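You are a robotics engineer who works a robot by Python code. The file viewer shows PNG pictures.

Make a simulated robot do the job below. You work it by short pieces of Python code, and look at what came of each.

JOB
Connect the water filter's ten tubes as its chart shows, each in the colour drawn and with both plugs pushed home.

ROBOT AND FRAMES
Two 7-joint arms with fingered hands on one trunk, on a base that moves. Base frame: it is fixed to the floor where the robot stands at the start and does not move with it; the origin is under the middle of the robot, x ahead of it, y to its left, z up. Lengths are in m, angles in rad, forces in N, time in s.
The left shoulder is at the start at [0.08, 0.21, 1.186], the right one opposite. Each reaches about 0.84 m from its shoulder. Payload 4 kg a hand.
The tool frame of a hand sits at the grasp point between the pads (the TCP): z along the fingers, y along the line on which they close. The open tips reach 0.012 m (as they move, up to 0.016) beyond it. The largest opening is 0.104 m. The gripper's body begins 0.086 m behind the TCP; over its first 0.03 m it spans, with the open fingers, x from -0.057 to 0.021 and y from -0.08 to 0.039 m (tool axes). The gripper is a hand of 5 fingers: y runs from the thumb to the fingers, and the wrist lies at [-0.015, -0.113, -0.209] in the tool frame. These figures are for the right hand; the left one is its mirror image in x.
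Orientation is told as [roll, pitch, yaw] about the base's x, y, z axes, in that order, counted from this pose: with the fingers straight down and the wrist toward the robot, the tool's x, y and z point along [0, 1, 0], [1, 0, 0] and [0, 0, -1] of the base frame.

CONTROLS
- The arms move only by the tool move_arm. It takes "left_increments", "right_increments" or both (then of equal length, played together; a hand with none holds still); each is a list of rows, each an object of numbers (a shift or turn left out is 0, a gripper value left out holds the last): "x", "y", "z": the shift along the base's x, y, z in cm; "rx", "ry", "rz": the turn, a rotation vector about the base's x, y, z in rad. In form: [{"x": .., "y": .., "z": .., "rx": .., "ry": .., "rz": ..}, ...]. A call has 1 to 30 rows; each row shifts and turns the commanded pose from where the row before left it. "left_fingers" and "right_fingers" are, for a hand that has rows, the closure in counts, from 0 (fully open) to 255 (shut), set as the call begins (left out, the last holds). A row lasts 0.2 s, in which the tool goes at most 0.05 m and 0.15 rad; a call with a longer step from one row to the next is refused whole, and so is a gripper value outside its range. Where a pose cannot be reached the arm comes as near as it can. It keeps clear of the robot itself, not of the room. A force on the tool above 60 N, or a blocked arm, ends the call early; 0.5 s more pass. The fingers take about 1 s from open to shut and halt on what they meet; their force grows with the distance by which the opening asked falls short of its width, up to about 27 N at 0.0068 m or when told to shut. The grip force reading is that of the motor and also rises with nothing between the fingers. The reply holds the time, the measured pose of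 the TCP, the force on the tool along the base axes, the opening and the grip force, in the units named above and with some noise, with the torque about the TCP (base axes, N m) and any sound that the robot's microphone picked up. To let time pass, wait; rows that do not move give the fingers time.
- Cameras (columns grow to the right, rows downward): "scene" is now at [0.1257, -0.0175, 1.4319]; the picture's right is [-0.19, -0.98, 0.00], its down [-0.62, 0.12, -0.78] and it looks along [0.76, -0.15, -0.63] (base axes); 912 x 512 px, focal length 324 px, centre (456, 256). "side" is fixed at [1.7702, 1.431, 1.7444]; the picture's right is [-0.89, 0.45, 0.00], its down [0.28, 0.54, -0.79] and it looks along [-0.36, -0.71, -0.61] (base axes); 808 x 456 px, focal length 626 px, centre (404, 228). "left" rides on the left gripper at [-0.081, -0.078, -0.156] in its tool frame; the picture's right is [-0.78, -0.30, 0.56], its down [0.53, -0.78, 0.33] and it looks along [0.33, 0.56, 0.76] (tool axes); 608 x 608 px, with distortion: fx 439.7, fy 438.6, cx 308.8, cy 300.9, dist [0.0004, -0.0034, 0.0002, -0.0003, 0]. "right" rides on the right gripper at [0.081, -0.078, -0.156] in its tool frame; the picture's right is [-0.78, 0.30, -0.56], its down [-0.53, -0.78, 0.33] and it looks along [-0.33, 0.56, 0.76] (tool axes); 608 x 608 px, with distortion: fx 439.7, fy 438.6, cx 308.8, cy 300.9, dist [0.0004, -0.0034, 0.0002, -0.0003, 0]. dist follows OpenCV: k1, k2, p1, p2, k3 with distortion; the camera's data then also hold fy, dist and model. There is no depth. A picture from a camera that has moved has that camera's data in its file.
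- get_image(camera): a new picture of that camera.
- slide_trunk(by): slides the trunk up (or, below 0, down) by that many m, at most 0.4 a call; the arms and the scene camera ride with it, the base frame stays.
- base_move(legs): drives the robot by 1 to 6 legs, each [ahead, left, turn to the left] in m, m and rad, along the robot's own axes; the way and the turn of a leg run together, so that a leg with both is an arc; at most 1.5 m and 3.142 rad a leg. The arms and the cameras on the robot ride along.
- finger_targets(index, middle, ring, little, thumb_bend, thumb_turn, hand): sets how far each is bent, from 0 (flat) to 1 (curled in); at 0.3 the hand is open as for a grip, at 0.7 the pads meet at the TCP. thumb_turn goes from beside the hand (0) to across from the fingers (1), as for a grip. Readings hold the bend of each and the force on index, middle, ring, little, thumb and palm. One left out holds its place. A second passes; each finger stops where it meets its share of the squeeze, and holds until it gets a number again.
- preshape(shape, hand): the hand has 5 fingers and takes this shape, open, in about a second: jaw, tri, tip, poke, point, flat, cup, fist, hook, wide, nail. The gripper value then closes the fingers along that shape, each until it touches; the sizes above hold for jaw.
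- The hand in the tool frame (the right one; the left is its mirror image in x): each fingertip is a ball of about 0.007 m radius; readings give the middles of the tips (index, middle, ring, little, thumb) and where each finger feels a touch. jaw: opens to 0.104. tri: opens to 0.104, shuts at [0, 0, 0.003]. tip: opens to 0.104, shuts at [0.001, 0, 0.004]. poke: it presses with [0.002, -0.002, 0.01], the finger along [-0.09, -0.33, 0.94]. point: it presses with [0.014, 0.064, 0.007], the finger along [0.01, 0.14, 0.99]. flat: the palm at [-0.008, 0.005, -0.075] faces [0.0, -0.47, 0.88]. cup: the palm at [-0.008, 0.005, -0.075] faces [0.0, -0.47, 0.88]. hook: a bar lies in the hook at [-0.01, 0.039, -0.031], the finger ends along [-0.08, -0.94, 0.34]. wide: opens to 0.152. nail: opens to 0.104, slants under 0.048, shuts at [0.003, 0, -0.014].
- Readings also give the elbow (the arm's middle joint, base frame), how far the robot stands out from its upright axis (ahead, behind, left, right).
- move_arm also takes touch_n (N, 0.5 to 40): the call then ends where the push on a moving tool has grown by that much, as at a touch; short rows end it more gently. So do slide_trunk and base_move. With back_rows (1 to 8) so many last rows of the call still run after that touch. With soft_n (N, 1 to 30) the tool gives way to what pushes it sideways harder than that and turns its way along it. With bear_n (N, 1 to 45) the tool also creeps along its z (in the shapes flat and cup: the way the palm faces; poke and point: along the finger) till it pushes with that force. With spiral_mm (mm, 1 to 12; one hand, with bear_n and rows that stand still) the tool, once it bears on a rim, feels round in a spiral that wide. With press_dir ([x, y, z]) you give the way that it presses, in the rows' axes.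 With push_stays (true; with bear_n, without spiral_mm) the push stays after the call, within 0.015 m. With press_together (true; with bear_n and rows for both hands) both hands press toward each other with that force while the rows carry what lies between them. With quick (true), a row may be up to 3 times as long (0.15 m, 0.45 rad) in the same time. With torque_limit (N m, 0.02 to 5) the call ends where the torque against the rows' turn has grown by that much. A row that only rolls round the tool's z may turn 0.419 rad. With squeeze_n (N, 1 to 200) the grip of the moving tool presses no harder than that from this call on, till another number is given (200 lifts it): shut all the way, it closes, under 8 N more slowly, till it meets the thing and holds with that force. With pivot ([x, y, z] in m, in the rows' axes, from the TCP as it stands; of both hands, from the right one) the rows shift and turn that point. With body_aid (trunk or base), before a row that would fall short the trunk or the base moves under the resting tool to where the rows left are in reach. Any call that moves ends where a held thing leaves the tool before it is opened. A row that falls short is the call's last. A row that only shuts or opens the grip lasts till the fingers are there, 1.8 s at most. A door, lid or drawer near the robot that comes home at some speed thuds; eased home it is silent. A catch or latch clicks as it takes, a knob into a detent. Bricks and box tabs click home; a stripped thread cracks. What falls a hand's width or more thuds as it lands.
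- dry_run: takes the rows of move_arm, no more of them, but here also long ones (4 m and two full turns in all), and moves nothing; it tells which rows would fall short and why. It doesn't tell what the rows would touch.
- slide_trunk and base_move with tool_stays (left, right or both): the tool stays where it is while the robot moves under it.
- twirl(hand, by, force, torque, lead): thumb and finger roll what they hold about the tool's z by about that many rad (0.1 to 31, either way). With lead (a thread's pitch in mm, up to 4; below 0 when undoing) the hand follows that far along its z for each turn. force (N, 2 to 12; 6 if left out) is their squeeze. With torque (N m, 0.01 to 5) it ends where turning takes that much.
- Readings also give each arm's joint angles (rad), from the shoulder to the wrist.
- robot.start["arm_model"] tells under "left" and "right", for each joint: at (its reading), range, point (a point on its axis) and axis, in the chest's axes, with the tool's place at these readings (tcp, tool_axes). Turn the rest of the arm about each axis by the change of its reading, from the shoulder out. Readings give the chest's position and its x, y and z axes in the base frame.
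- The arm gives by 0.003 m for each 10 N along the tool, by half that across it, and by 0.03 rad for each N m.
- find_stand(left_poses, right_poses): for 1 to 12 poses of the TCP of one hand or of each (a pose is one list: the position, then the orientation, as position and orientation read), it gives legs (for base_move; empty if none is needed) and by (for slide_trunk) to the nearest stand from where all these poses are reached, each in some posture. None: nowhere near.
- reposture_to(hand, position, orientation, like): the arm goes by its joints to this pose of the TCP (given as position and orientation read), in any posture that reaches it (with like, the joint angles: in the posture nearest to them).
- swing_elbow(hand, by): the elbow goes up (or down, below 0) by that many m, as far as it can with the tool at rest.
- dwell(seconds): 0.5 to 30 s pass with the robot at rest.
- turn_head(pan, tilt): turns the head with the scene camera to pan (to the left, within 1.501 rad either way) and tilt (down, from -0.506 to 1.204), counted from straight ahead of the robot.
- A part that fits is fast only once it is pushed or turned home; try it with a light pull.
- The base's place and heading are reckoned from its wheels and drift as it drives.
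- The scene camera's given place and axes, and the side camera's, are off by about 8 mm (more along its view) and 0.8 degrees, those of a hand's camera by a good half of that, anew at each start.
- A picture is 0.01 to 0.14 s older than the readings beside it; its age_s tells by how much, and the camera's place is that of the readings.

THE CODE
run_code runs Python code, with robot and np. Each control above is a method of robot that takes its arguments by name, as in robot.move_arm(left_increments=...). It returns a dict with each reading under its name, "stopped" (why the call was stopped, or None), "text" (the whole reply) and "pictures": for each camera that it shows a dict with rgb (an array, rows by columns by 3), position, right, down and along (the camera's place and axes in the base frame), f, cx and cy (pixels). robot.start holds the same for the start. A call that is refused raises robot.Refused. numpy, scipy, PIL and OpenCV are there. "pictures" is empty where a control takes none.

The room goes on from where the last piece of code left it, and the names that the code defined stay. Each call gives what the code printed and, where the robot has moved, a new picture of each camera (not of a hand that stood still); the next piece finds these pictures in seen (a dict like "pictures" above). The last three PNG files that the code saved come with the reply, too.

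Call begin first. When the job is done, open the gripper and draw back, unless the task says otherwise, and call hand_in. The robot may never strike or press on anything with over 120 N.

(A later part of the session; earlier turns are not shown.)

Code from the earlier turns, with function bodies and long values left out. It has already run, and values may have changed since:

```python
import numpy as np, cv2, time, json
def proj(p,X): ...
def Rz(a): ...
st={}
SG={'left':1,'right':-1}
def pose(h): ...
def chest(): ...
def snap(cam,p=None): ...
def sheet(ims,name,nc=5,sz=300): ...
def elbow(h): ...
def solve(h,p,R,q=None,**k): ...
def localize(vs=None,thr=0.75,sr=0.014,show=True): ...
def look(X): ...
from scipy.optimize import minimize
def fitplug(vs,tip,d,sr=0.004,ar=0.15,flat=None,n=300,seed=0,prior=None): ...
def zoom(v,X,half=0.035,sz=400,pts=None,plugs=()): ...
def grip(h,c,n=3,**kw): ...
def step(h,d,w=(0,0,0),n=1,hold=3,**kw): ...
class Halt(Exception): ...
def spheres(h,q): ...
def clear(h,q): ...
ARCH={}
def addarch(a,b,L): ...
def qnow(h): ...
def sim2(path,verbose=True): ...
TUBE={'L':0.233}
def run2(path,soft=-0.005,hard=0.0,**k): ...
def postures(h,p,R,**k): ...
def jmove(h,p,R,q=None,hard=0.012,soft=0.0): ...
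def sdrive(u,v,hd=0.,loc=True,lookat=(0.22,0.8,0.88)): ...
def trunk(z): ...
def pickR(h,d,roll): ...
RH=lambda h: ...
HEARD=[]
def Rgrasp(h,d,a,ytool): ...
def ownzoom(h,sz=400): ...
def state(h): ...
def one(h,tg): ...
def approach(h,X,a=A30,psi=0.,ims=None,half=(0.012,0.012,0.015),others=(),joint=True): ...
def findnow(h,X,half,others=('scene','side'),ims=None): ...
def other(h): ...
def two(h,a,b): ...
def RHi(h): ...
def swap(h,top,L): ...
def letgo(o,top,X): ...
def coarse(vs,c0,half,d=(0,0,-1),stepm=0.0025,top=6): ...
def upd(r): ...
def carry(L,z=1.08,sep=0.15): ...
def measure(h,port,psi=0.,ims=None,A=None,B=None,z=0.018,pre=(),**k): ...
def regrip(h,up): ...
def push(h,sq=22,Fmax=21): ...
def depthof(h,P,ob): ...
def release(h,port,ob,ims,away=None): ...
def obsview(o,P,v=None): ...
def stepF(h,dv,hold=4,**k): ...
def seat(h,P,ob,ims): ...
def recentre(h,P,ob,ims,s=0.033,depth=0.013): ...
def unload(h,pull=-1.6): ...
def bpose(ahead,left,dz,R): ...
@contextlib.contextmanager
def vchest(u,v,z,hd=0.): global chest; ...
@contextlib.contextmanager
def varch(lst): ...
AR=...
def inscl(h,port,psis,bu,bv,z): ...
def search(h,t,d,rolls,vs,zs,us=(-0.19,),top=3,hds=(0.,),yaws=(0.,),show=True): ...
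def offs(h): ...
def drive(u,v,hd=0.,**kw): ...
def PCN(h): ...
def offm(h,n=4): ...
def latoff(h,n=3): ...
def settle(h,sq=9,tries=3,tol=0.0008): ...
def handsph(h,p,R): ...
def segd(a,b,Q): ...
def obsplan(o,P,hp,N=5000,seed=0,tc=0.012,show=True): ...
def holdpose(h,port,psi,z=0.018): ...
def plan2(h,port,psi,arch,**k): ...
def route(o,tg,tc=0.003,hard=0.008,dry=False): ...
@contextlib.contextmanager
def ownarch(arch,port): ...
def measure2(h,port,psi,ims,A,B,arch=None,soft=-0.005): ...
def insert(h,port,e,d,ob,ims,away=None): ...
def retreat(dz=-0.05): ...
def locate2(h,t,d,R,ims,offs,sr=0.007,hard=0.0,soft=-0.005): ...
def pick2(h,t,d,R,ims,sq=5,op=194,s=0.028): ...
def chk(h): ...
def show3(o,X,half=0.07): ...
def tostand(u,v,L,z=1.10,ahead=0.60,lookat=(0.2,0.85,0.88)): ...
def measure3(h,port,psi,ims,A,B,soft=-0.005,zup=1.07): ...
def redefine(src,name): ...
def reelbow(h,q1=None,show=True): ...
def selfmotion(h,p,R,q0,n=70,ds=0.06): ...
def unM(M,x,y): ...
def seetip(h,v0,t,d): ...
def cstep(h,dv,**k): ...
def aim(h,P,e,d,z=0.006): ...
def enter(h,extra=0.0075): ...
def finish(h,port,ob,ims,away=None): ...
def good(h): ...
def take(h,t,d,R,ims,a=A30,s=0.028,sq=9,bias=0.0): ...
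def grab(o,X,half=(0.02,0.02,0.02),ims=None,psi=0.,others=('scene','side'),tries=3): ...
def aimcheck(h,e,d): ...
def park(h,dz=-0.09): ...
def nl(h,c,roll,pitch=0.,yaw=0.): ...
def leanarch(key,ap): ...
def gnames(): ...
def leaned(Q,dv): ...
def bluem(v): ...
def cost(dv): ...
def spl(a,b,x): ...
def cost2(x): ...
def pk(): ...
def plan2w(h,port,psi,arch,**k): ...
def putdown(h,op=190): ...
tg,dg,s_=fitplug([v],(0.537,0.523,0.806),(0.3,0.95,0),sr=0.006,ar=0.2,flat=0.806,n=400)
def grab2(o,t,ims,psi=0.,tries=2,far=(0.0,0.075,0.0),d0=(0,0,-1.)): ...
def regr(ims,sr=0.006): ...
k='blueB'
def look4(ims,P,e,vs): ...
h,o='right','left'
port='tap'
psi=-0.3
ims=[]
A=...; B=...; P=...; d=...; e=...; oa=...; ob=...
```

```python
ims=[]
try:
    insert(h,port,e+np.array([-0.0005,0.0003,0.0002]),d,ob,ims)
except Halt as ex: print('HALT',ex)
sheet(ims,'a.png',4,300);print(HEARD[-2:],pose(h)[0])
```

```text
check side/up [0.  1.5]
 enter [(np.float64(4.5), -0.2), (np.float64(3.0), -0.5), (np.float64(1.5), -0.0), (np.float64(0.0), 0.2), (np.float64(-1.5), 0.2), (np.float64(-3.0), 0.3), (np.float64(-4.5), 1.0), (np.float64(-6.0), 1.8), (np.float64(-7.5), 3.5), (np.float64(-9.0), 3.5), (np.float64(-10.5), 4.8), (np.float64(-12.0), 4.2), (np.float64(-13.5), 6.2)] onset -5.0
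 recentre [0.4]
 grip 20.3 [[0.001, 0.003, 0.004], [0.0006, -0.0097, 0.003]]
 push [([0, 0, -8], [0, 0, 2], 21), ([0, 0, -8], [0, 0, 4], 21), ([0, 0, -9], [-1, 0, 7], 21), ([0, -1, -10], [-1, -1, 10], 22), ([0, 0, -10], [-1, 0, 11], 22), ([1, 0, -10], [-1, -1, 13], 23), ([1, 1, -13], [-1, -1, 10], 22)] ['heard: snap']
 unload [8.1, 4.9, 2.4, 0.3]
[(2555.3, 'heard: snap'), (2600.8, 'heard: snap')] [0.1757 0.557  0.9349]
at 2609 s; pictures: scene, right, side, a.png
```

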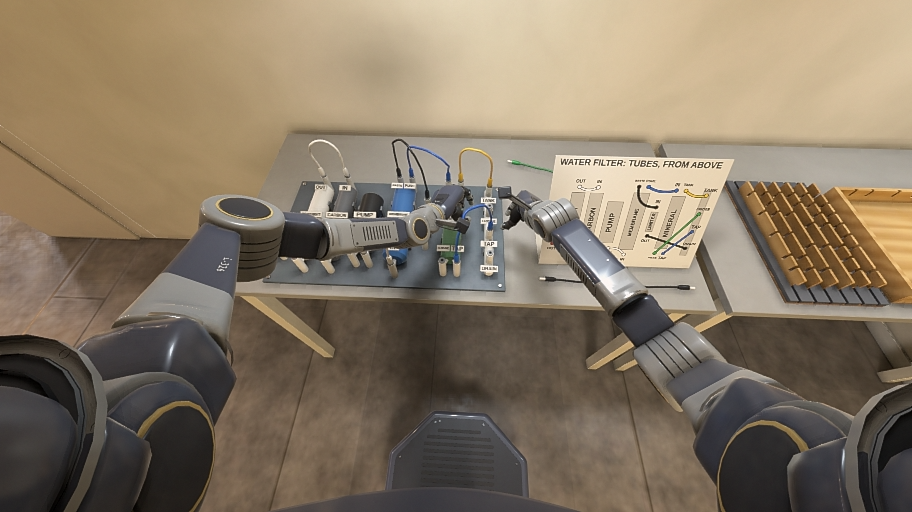

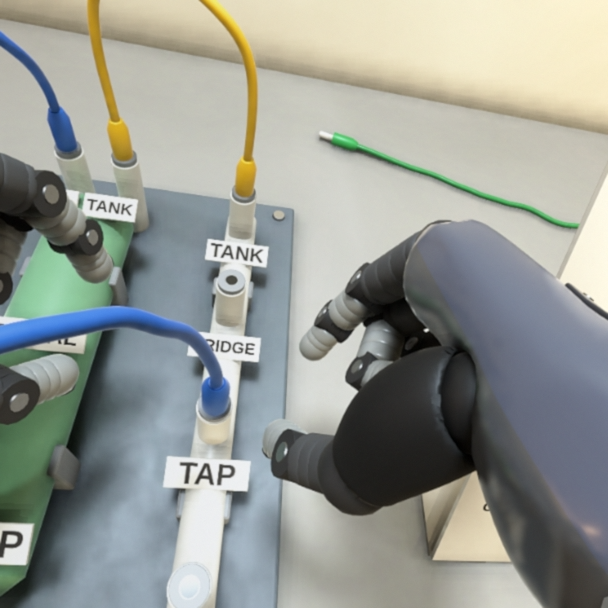

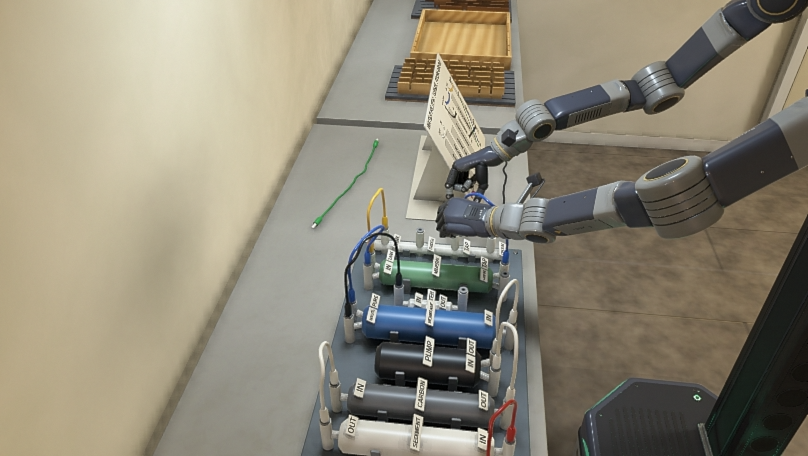

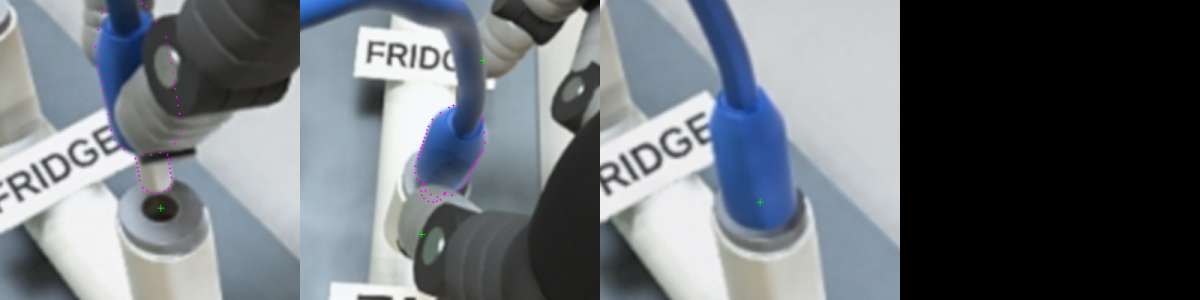

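```python
addarch(*AR['blueB']);print(ARCH['min_tap'][:,2].max())
try:
    pl_,Rl_=pose('left');pr_,Rr_=pose('right')
    pth=[((pl_+[0.0,0.035,0.03],Rl_),(pr_+[-0.005,-0.01,0.04],Rr_)),((pl_+[-0.02,0.05,0.14],Rl_),(pr_+[-0.02,-0.01,0.15],Rr_))]
    sim2(pth);run2(pth,ds=0.02,quiet=True,soft=-0.02)
    vs=[snap(c) for c in('left','right','scene','side')]
    sheet([zoom(v,np.array([0.13,0.64,0.95]),half=0.1,pts=list(ARCH['min_tap'])) for v in vs],'a.png',4,400)
    retreat(0.0)
except Halt as ex: print('HALT',ex)
```

```text
1.013221781799409
ik 0.0002 arms 0.066 tab/filt/chart/wall/tubes [0.156 0.07  0.046 0.436 0.041] span 0.000
ik 0.0003 arms 0.091 tab/filt/chart/wall/tubes [0.208 0.122 0.075 0.443 0.052] span 0.000
posture differs left [ 1.573  1.632 -1.052  2.011  1.614 -0.997  0.599] [ 1.06  1.11 -0.49  2.01  1.16 -1.68  0.46]
posture differs right [ 1.552  1.595 -1.07   2.018  1.576 -0.995  0.597] [ 1.05  1.12 -0.49  2.01  1.15 -1.68  0.46]
at 2623 s; pictures: scene, right, left, side, a.png
```

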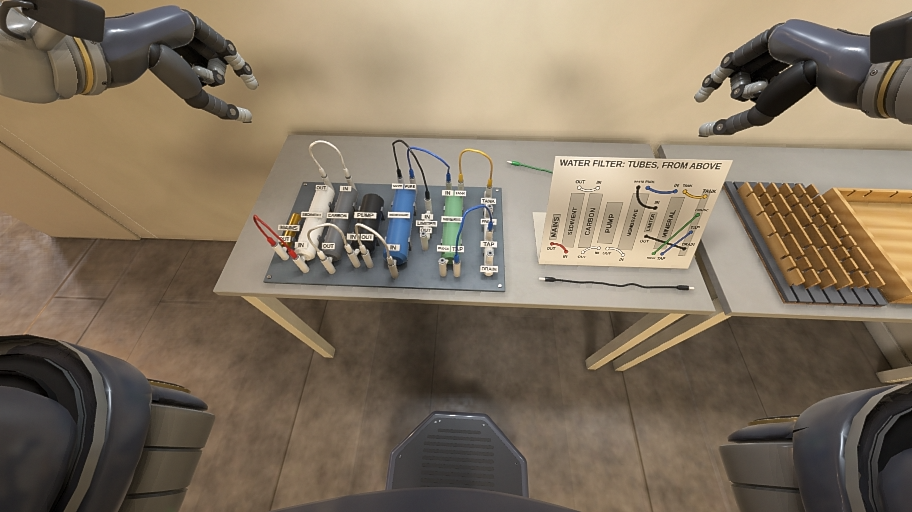

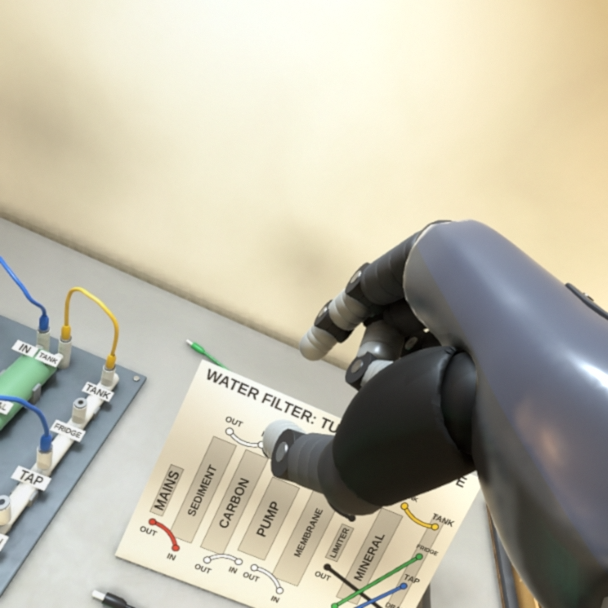

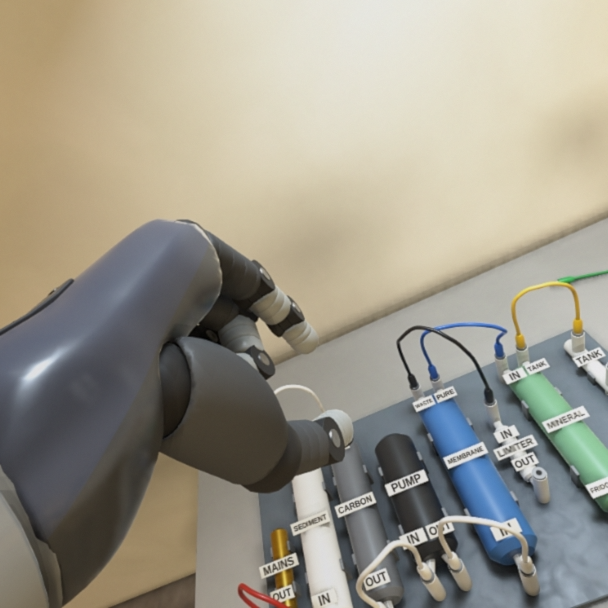

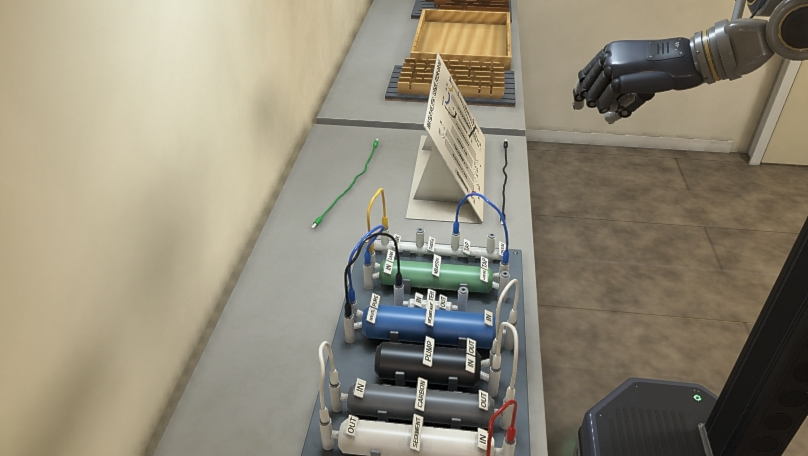

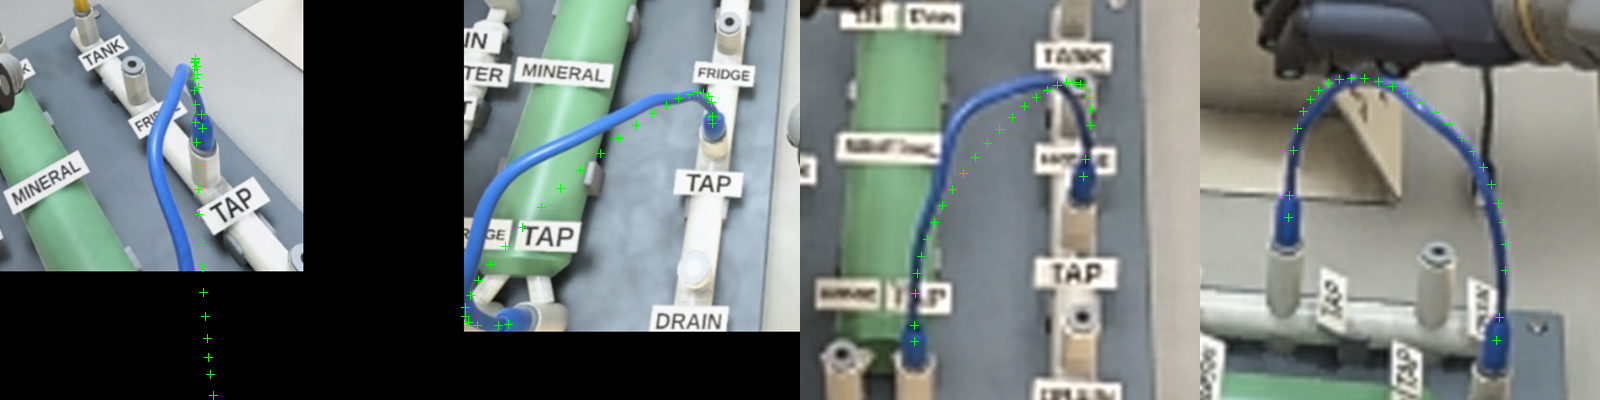

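```python
def colmask(v,col):
    a=v['rgb'].astype(float)
    m={'blue':(a[...,2]>a[...,0]+55)&(a[...,2]>a[...,1]+35),'green':(a[...,1]>a[...,0]+45)&(a[...,1]>a[...,2]+30)&(a[...,0]<0.55*a[...,1]),'black':a.max(2)<55}[col].astype(np.uint8)
    kk=25 if v['cam'] in SG else 7
    m=m&~cv2.morphologyEx(m,cv2.MORPH_OPEN,np.ones((kk,kk),np.uint8))
    return cv2.distanceTransform((1-m).astype(np.uint8),cv2.DIST_L2,3)
def fitarch(a,b,L,vs,col):
    DT=[colmask(v,col) for v in vs];Q0=ARCH[a][:25];x0=Q0[[6,12,18]].ravel() if len(ARCH[a])==27 else ARCH[a][[11,20,28]].ravel()
    def c2(x):
        Q=spl(a,b,x);c=0
        for v,D_ in zip(vs,DT):
            uv=proj(v,Q);H_,W_=D_.shape;ins=(uv[:,0]>0)&(uv[:,0]<W_-1)&(uv[:,1]>0)&(uv[:,1]<H_-1)
            dd=D_[np.clip(uv[:,1].astype(int),0,H_-1),np.clip(uv[:,0].astype(int),0,W_-1)]*np.linalg.norm(Q-v['position'],axis=1)/v['f']
            c+=np.where(ins,np.minimum(dd,0.015),0.002).mean()
        return c+0.03*abs(np.linalg.norm(np.diff(Q,axis=0),axis=1).sum()-L)
    x=x0
    for s_ in(0.015,0.007): x=minimize(c2,x,method='Nelder-Mead',options=dict(initial_simplex=np.vstack([x,x+s_*np.eye(9)]),maxfev=900)).x
    print(x.reshape(-1,3).round(3),round(c2(x),4));return spl(a,b,x)
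Qn=fitarch('min_tap','tap',0.28,vs,'blue')
sheet([zoom(v,np.array([0.13,0.64,0.95]),half=0.1,pts=list(Qn)) for v in vs],'a.png',4,400)
ARCH['min_tap']=Qn
search('left',tg,dg,[0.],[0.30,0.34],[1.24,1.27,1.30],us=(-0.15,-0.13),top=6)
```

```text
[[0.091 0.675 0.986]
 [0.131 0.653 1.022]
 [0.172 0.615 0.987]] 0.0129
left roll 0.0 yaw 0.0 base (-0.13, 0.3, 1.3, 0.0) [0.02  0.076 0.072 0.086 0.013] [ 0.44  0.95 -1.4   0.66  1.03 -0.54  0.02]
left roll 0.0 yaw 0.0 base (-0.15, 0.3, 1.27, 0.0) [0.02  0.076 0.069 0.086 0.011] [ 0.4   0.99 -1.29  0.63  1.03 -0.62 -0.03]
left roll 0.0 yaw 0.0 base (-0.13, 0.34, 1.3, 0.0) [0.02  0.076 0.081 0.086 0.01 ] [ 0.36  0.95 -1.4   0.67  0.93 -0.55  0.17]
left roll 0.0 yaw 0.0 base (-0.15, 0.34, 1.27, 0.0) [0.02  0.076 0.078 0.086 0.008] [ 0.33  0.99 -1.29  0.64  0.94 -0.62  0.1 ]
left roll 0.0 yaw 0.0 base (-0.13, 0.3, 1.27, 0.0) [0.02  0.076 0.077 0.086 0.007] [ 0.5   0.96 -1.36  0.78  0.95 -0.64  0.07]
left roll 0.0 yaw 0.0 base (-0.13, 0.34, 1.27, 0.0) [0.02  0.076 0.087 0.086 0.004] [ 0.42  0.96 -1.36  0.78  0.86 -0.65  0.21]
at 2623 s; pictures: a.png
```

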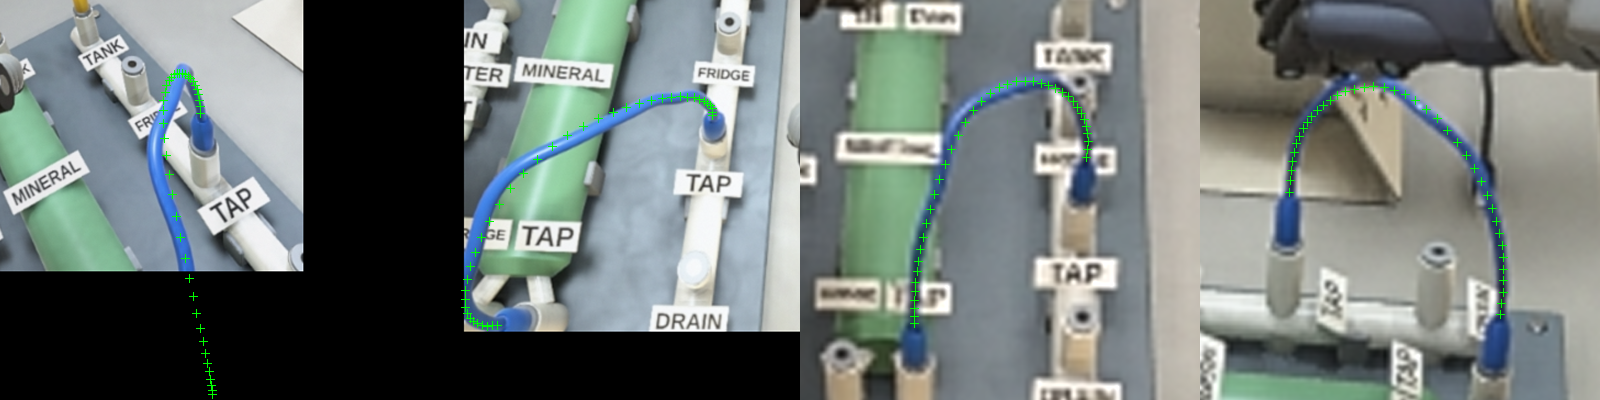

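```python
ims=[];h='left'
try:
    sdrive(-0.15,0.34,0,lookat=(0.2,0.66,0.88))
    trunk(1.27)
    look((0.2,0.64,0.86));localize()
    Rg=Rz(0.15)@pickR(h,dg,-0.12)
    grip(h,170)
    jmove(h,tg-0.028*dg+[-0.05,0,0.27],Rg)
    tg,dg=locate2(h,tg,dg,Rg,ims,[(-0.02,0.0,0.12),(0.005,0.005,0.06),(-0.015,0.0,0.035)],soft=0.0)
    print(clear(h,qnow(h)),qnow(h))
except Halt as ex: print('HALT',ex)
if ims: sheet(ims,'a.png',3,400)
```

```text
loc 4 [ 0.0006  0.0049 -0.0023] med px 0.11 out 0
base [-0.1431  0.3345  0.0047] chest z 1.393
localize: too few 3
lying plug [0.5377 0.5228 0.8061] [ 0.265   0.9639 -0.0273] 0.32
[0.0534 0.1006 0.05   0.1064 0.0461] [ 0.426  1.086 -1.578  0.951  0.644 -0.808  0.714]
at 2640 s; pictures: scene, right, left, side, a.png
```

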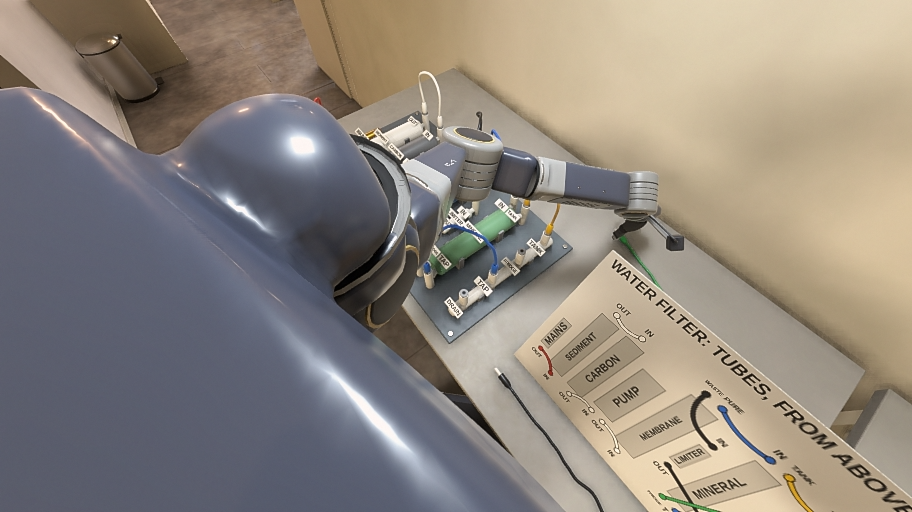

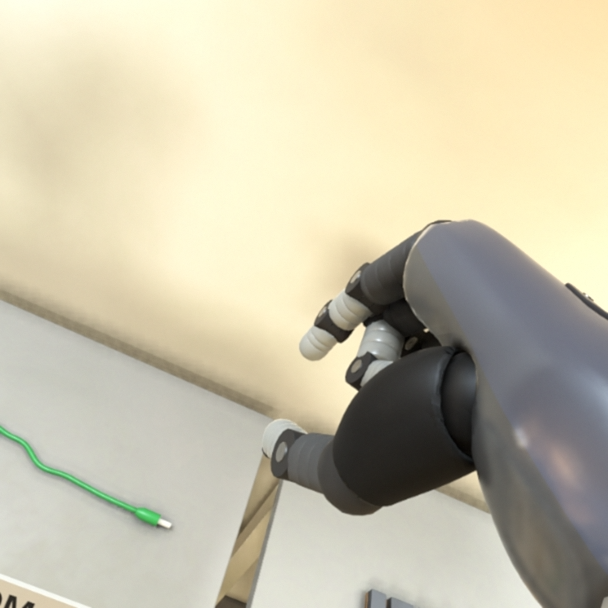

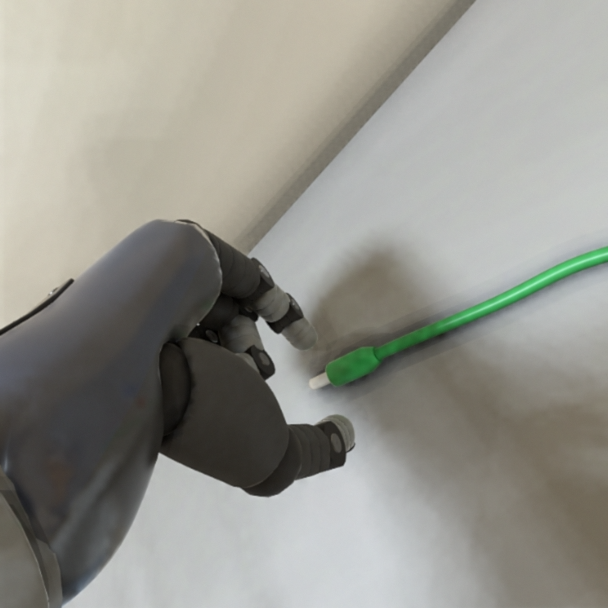

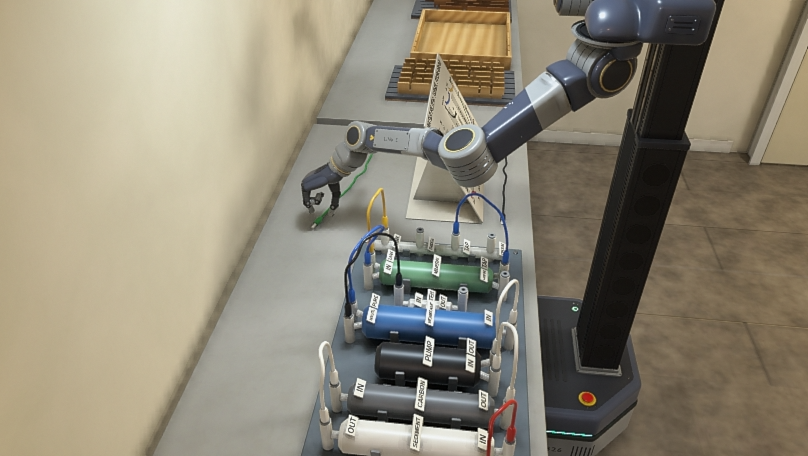

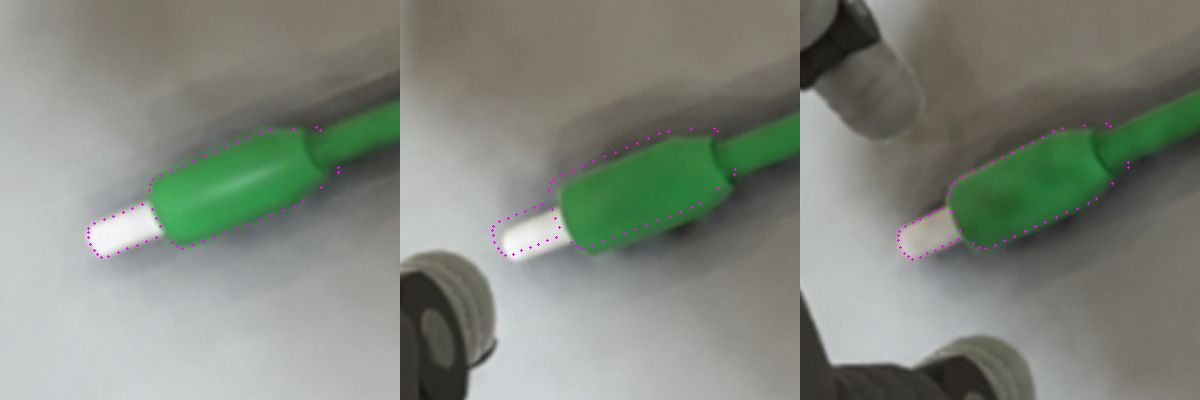

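```python
ims=[]
try:
    pick2(h,tg,dg,Rg,ims,op=180)
    step(h,(-0.062,-0.005,-0.006),n=7,hold=1);state(h);print(clear(h,qnow(h)))
    putdown(h,180)
    v=snap('left');tg,dg,s_=fitplug([v],tg+[-0.066,-0.005,0],(0.1,1,0),sr=0.007,ar=0.25,flat=0.806,n=500);print('green',tg,dg,s_)
    ims.append(zoom(v,tg-0.022*dg,plugs=[(tg,dg)]))
    Rn_=pickR(h,dg,0.)
    run2([one(h,(tg-0.028*dg+[0.005,0.005,0.09],Rn_))],ds=0.02,soft=0.0,hard=0.01)
    upd(robot.preshape(shape='nail',hand=h));grip(h,194)
    tg,dg=locate2(h,tg,dg,Rn_,ims,[(0.0,0.012,0.08),(0.02,0.008,0.05),(-0.003,0.005,0.035)],soft=0.0,hard=0.01)
    print(clear(h,qnow(h)),qnow(h))
except Halt as ex: print('HALT',ex)
if ims: sheet(ims,'a.png',3,400)
```

```text
touch at [1.1 0.1 4.2] [0.5, 0.0, 0.0, 0.0, 0.9, 0.0] [[-0.0025, 0.0243, 0.0119], None, None, None, [-0.0039, -0.0271, 0.0118]]
left 2651 gap 0.0075 ff 7.5 4.9 touch [[-0.001, 0.0094, 0.0066], [-0.0011, -0.0058, 0.0034]]
left 2652 gap 0.0074 ff 4.5 4.5 touch [[-0.0004, 0.0071, 0.0051], [-0.0003, -0.0057, 0.0039]]
[0.7 1.2 1.5]
left 2654 gap 0.0074 ff 4.5 4.5 touch [[-0.0003, 0.0066, 0.0053], [-0.001, -0.0062, 0.0038]]
[0.0319 0.0666 0.0279 0.1531 0.0261]
green [0.4725 0.5191 0.806 ] [0.0979 0.9952 0.    ] 0.34096135157677865
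ik 0.0000 arms 0.404 tab/filt/chart/wall/tubes [ 0.05   0.073  0.057  0.129 -0.   ] span 0.000
HALT path check
at 2664 s; pictures: scene, left, side, a.png
```

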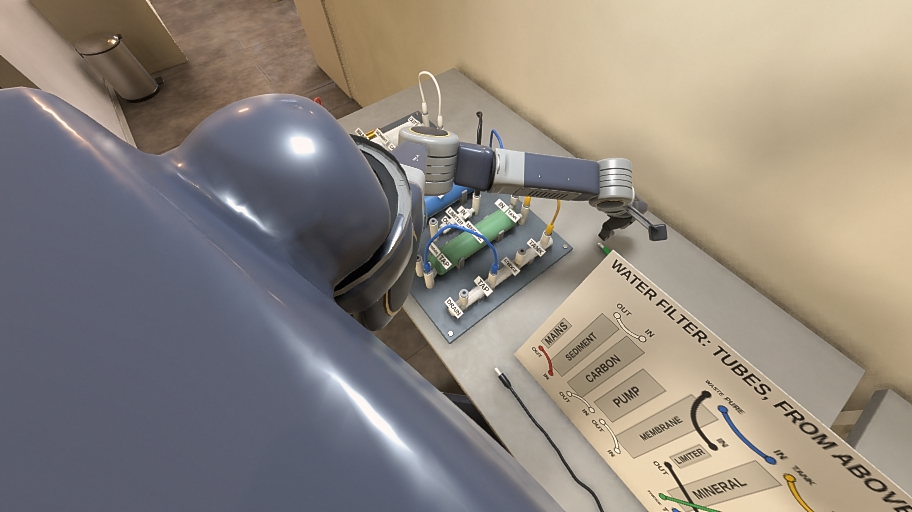

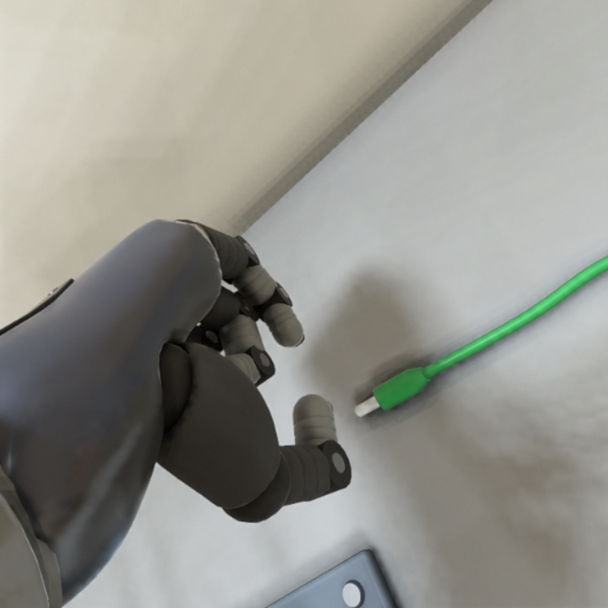

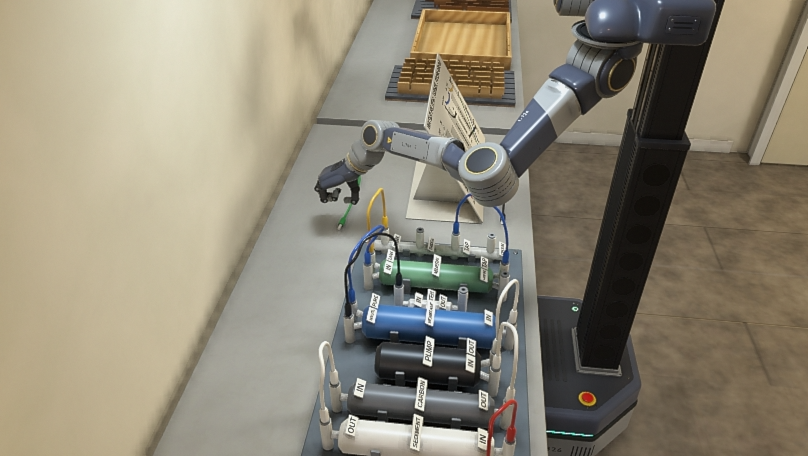

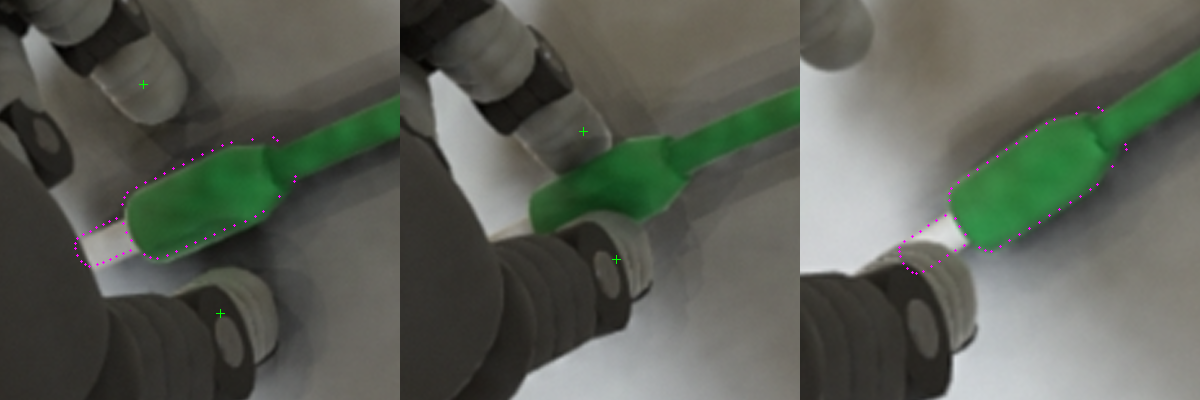

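```python
def nearest(h,q):
    Pp,r=spheres(h,q);out=[]
    for key,Q in ARCH.items():
        D=np.linalg.norm(Pp[:,None]-Q[None],axis=2)-r[:,None]-0.004;i,j=np.unravel_index(D.argmin(),D.shape);out.append((round(D.min(),3),key,int(i),Pp[i].round(3),round(r[i],3)))
    return sorted(out,key=lambda z:z[0])[:3]
G_=tg-0.028*dg;pk_=G_-Rn_@PCN(h)
q_,e_=solve(h,pk_,Rn_,qnow(h),it=40,margin=0.0);print(q_,nearest(h,q_))
for q_ in postures(h,pk_,Rn_): print(q_.round(2),clear(h,q_).round(3),nearest(h,q_)[0])
print(qnow(h),elbow(h))
```

```text
[ 0.5476  0.8443 -1.4469  1.0238  0.4986 -0.7361  0.6366] [(np.float64(-0.019), 'min_tap', 4, array([0.163, 0.647, 1.055]), np.float64(0.055)), (np.float64(0.011), 'min_tank', 7, array([0.31 , 0.551, 1.014]), np.float64(0.055)), (np.float64(0.095), 'pure', 6, array([0.261, 0.583, 1.028]), np.float64(0.055))]
[ 0.31  0.57 -0.69  1.02  0.22 -0.85  0.22] [-0.     0.042  0.04   0.149 -0.01 ] (np.float64(-0.01), 'min_tap', 5, array([0.186, 0.57 , 1.005]), np.float64(0.055))
[ 0.49  0.71 -1.16  1.02  0.38 -0.8   0.45] [-0.     0.042  0.048  0.149 -0.04 ] (np.float64(-0.04), 'min_tap', 4, array([0.146, 0.626, 1.029]), np.float64(0.055))
[ 0.55  0.94 -1.61  1.02  0.57 -0.69  0.76] [-0.     0.042  0.055  0.149  0.005] (np.float64(0.005), 'min_tap', 4, array([0.176, 0.656, 1.074]), np.float64(0.055))
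[ 0.49  1.16 -2.    1.02  0.73 -0.55  1.07] [-0.     0.042  0.056  0.149  0.013] (np.float64(0.013), 'min_tank', 7, array([0.322, 0.554, 1.032]), np.float64(0.055))
[ 0.31  0.57 -0.69  1.02  0.22 -0.85  0.22] [-0.     0.042  0.04   0.149 -0.01 ] (np.float64(-0.01), 'min_tap', 5, array([0.186, 0.57 , 1.005]), np.float64(0.055))
[ 0.49  0.71 -1.16  1.02  0.38 -0.8   0.45] [-0.     0.042  0.048  0.149 -0.04 ] (np.float64(-0.04), 'min_tap', 4, array([0.146, 0.626, 1.029]), np.float64(0.055))
[ 0.55  0.94 -1.61  1.02  0.57 -0.69  0.76] [-0.     0.042  0.055  0.149  0.005] (np.float64(0.005), 'min_tap', 4, array([0.176, 0.656, 1.074]), np.float64(0.055))
[ 0.49  1.16 -2.    1.02  0.73 -0.55  1.07] [-0.     0.042  0.056  0.149  0.013] (np.float64(0.013), 'min_tank', 7, array([0.322, 0.554, 1.032]), np.float64(0.055))
[ 0.665  1.058 -1.592  1.255  0.672 -0.866  0.719] [0.1292 0.7255 1.1208]
at 2664 s; pictures: none, as the robot has not moved
```

```python
ims=[]
try:
    trunk(1.295)
    upd(robot.swing_elbow(hand=h,by=0.04));print(qnow(h),elbow(h),chest()[0])
    tg,dg=locate2(h,tg,dg,Rn_,ims,[(0.0,0.01,0.08),(0.015,0.006,0.05),(-0.003,0.004,0.035)],soft=0.0,hard=0.01)
    print(clear(h,qnow(h)),qnow(h),elbow(h))
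    G_=tg-0.028*dg;Rn_=pickR(h,dg,0.);pk_=G_-Rn_@PCN(h)
    q_,e_=solve(h,pk_,Rn_,qnow(h),it=40,margin=0.0);print(q_,nearest(h,q_))
except Halt as ex: print('HALT',ex)
if ims: sheet(ims,'a.png',3,400)
```

```text
[ 0.648  1.19  -1.772  1.257  0.759 -0.778  0.862] [0.1448 0.7322 1.1888] [-0.1412  0.3372  1.2961]
lying plug [0.4726 0.5189 0.8058] [ 0.0995  0.9948 -0.0235] 0.35
[0.0379 0.0544 0.0481 0.1526 0.03  ] [ 0.578  1.052 -1.794  1.086  0.632 -0.656  0.901] [0.1442 0.7072 1.151 ]
[ 0.5145  0.8564 -1.53    0.9371  0.5157 -0.6426  0.7004] [(np.float64(0.006), 'min_tap', 4, array([0.17 , 0.645, 1.08 ]), np.float64(0.055)), (np.float64(0.014), 'min_tank', 7, array([0.312, 0.551, 1.021]), np.float64(0.055)), (np.float64(0.099), 'pure', 6, array([0.265, 0.582, 1.041]), np.float64(0.055))]
at 2669 s; pictures: scene, right, left, side, a.png
```

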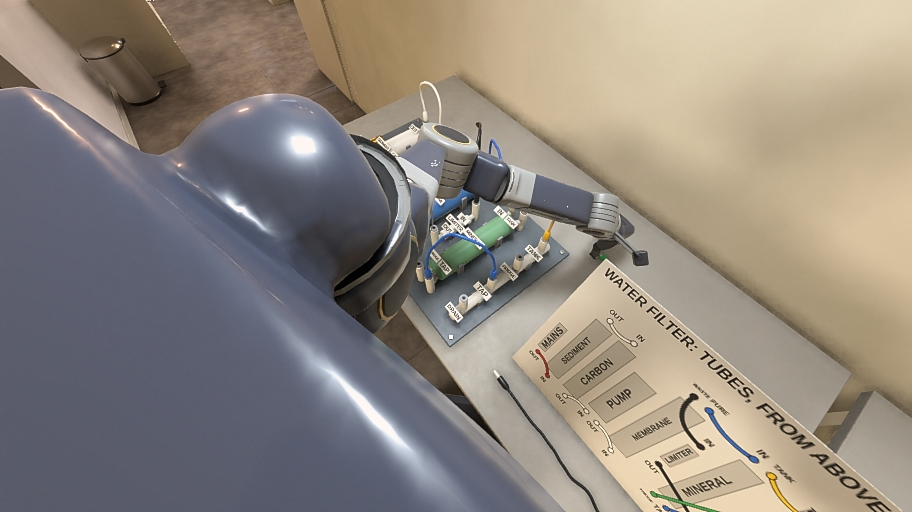

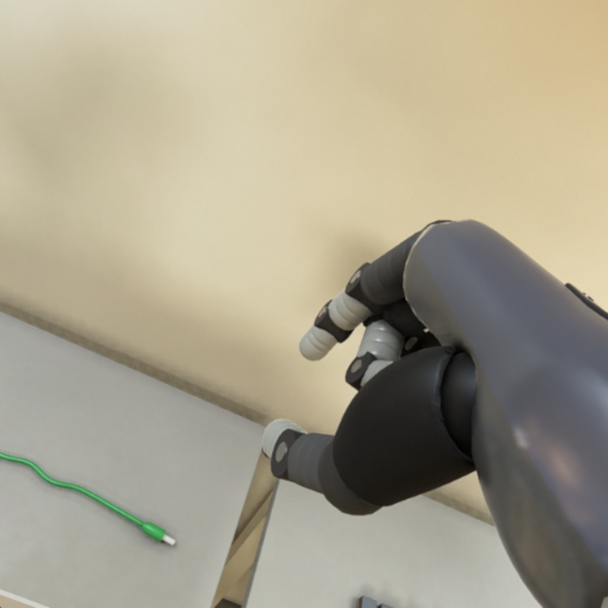

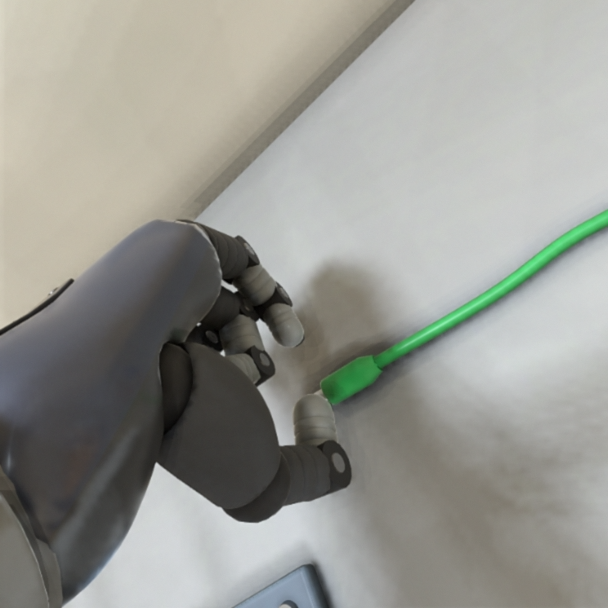

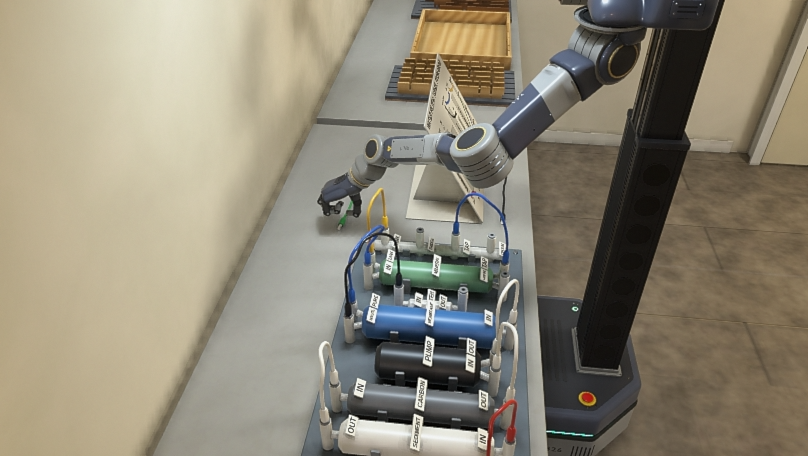

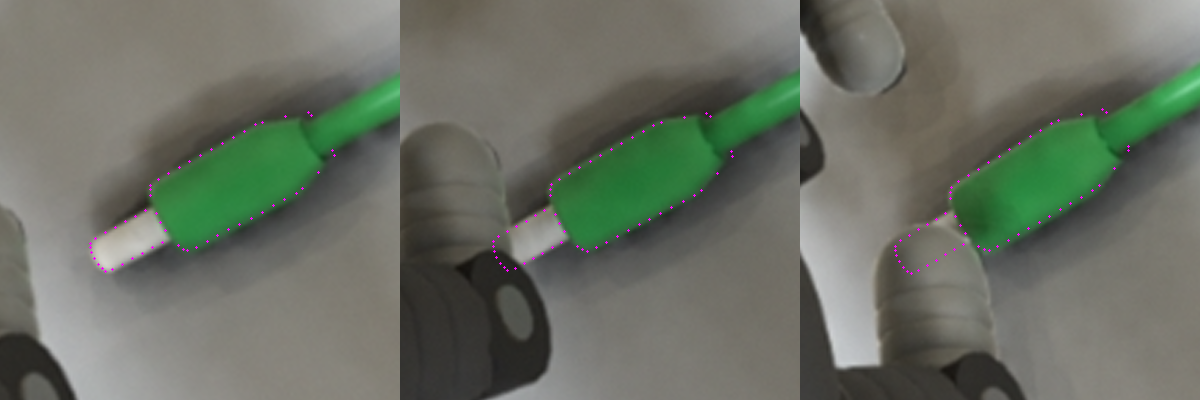

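```python
ims=[];TUBE['L']=L=0.36
try:
    pick2(h,tg,dg,Rn_,ims,op=194);chk(h)
except Halt as ex: print('HALT',ex)
if ims: sheet(ims,'a.png',3,400)
liftp=[nl(h,(0.47,0.495,0.89),-0.08,0,-0.1),nl(h,(0.47,0.50,0.99),-0.3,0.05,-0.05),nl(h,(0.465,0.52,1.10),-0.5,0.15,0),nl(h,(0.45,0.52,1.22),-0.6,0.25,0),nl(h,(0.44,0.52,1.32),-0.6,0.4,0)]
sim2(liftp);print(clear(h,qnow(h)))
```

```text
touch at [0.7 1.1 2.4] [0.8, 0.0, 0.0, 0.0, 0.0, 0.0] [[-0.0059, 0.0147, -0.0069], None, None, None, None]
left 2679 gap 0.0095 ff 7.5 5.1 touch [[-0.0045, 0.0086, -0.0117], [-0.0018, -0.0078, -0.014]]
left 2681 gap 0.0079 ff 6.7 6.8 touch [[-0.0028, 0.0051, -0.0137], [-0.0019, -0.0065, -0.0149]]
[-0.4  1.   0.8]
left 2681 gap 0.0079 f 6.7 off [-0.4  1.   0.8]
ik 0.0000 arms 0.394 tab/filt/chart/wall/tubes [0.05  0.066 0.037 0.149 0.028] span 0.000
ik 0.0000 arms 0.334 tab/filt/chart/wall/tubes [0.118 0.095 0.038 0.149 0.027] span 0.000
ik 0.0000 arms 0.300 tab/filt/chart/wall/tubes [0.222 0.167 0.078 0.152 0.058] span 0.000
ik 0.0000 arms 0.275 tab/filt/chart/wall/tubes [0.337 0.262 0.138 0.162 0.156] span 0.000
ik 0.0000 arms 0.264 tab/filt/chart/wall/tubes [0.445 0.363 0.217 0.178 0.242] span 0.000
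[0.0181 0.054  0.0514 0.1513 0.0222]
at 2681 s; pictures: scene, left, side, a.png
```

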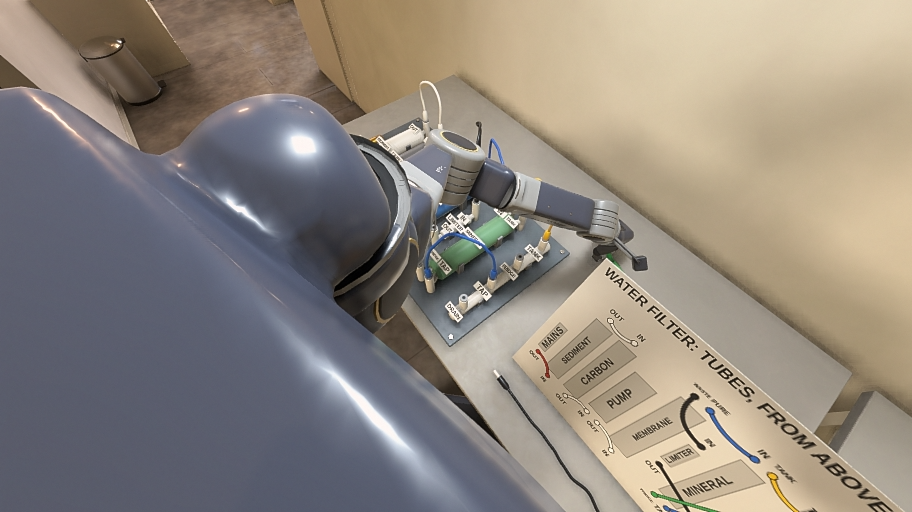

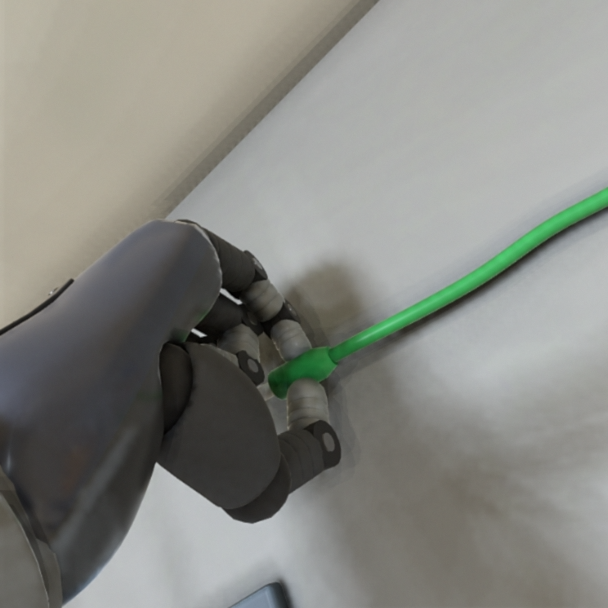

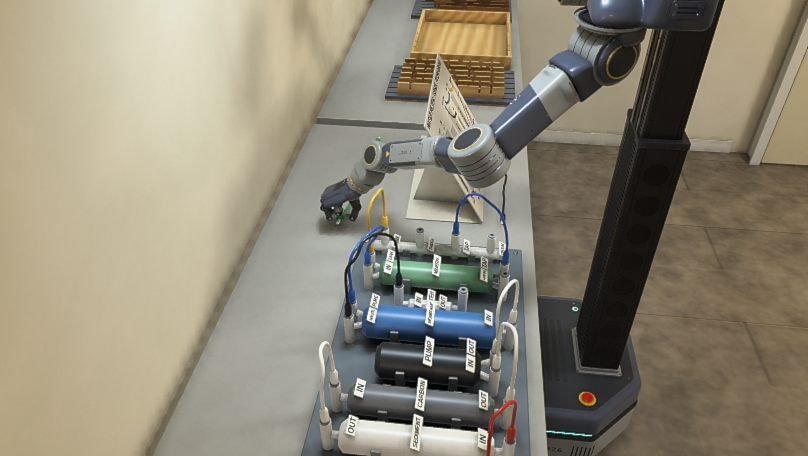

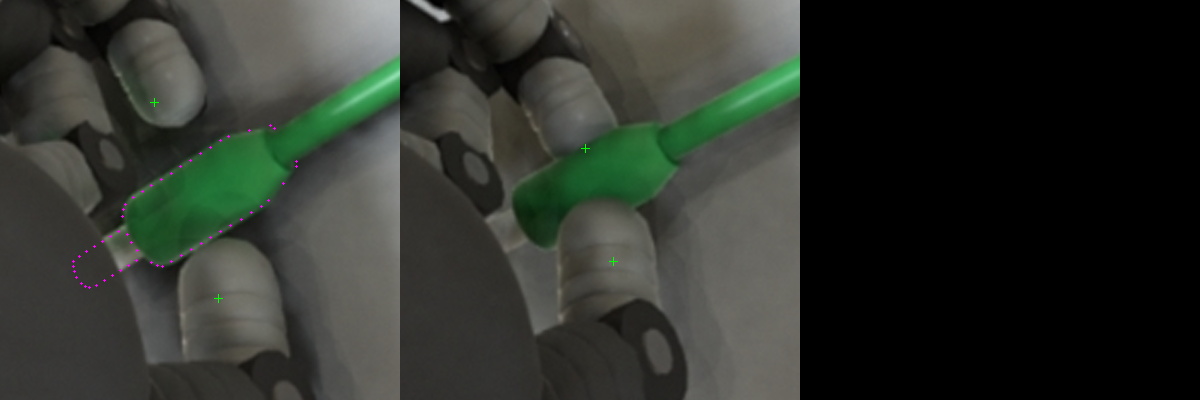

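```python
try:
    for i_ in range(3): upd(robot.dwell(seconds=1));chk(h)
    for w_ in liftp:
        run2([w_],ds=0.018,quiet=True);chk(h)
        if st[h+'_finger forces'][0]<5.6: raise Halt('force sinks')
    trunk(1.46);chk(h)
    look((0.35,0.55,1.05))
except Halt as ex: print('HALT',ex)
print(pose(h)[0],qnow(h),chest()[0])
```

```text
left 2682 gap 0.0076 f 6.9 off [-0.2  0.8  0.4]
left 2683 gap 0.0076 f 7.0 off [-0.1  0.4 -0.3]
left 2684 gap 0.0076 f 6.8 off [-0.4  0.2 -0.3]
left 2685 gap 0.0076 f 6.8 off [-0.6  0.2 -0. ]
left 2687 gap 0.0076 f 6.8 off [-0.2  0.3  0.1]
left 2690 gap 0.0075 f 7.0 off [0.4 0.7 0.3]
left 2692 gap 0.0075 f 7.1 off [0.4 0.4 0.1]
left 2695 gap 0.0075 f 7.1 off [ 0.6  0.3 -0.2]
left 2698 gap 0.0078 f 7.0 off [ 0.7 -0.  -0.1]
[0.4448 0.5325 1.4721] [ 0.531  1.873 -1.342  1.653  0.684 -1.752  0.843] [-0.1416  0.3362  1.4606]
at 2700 s; pictures: scene, right, left, side
```

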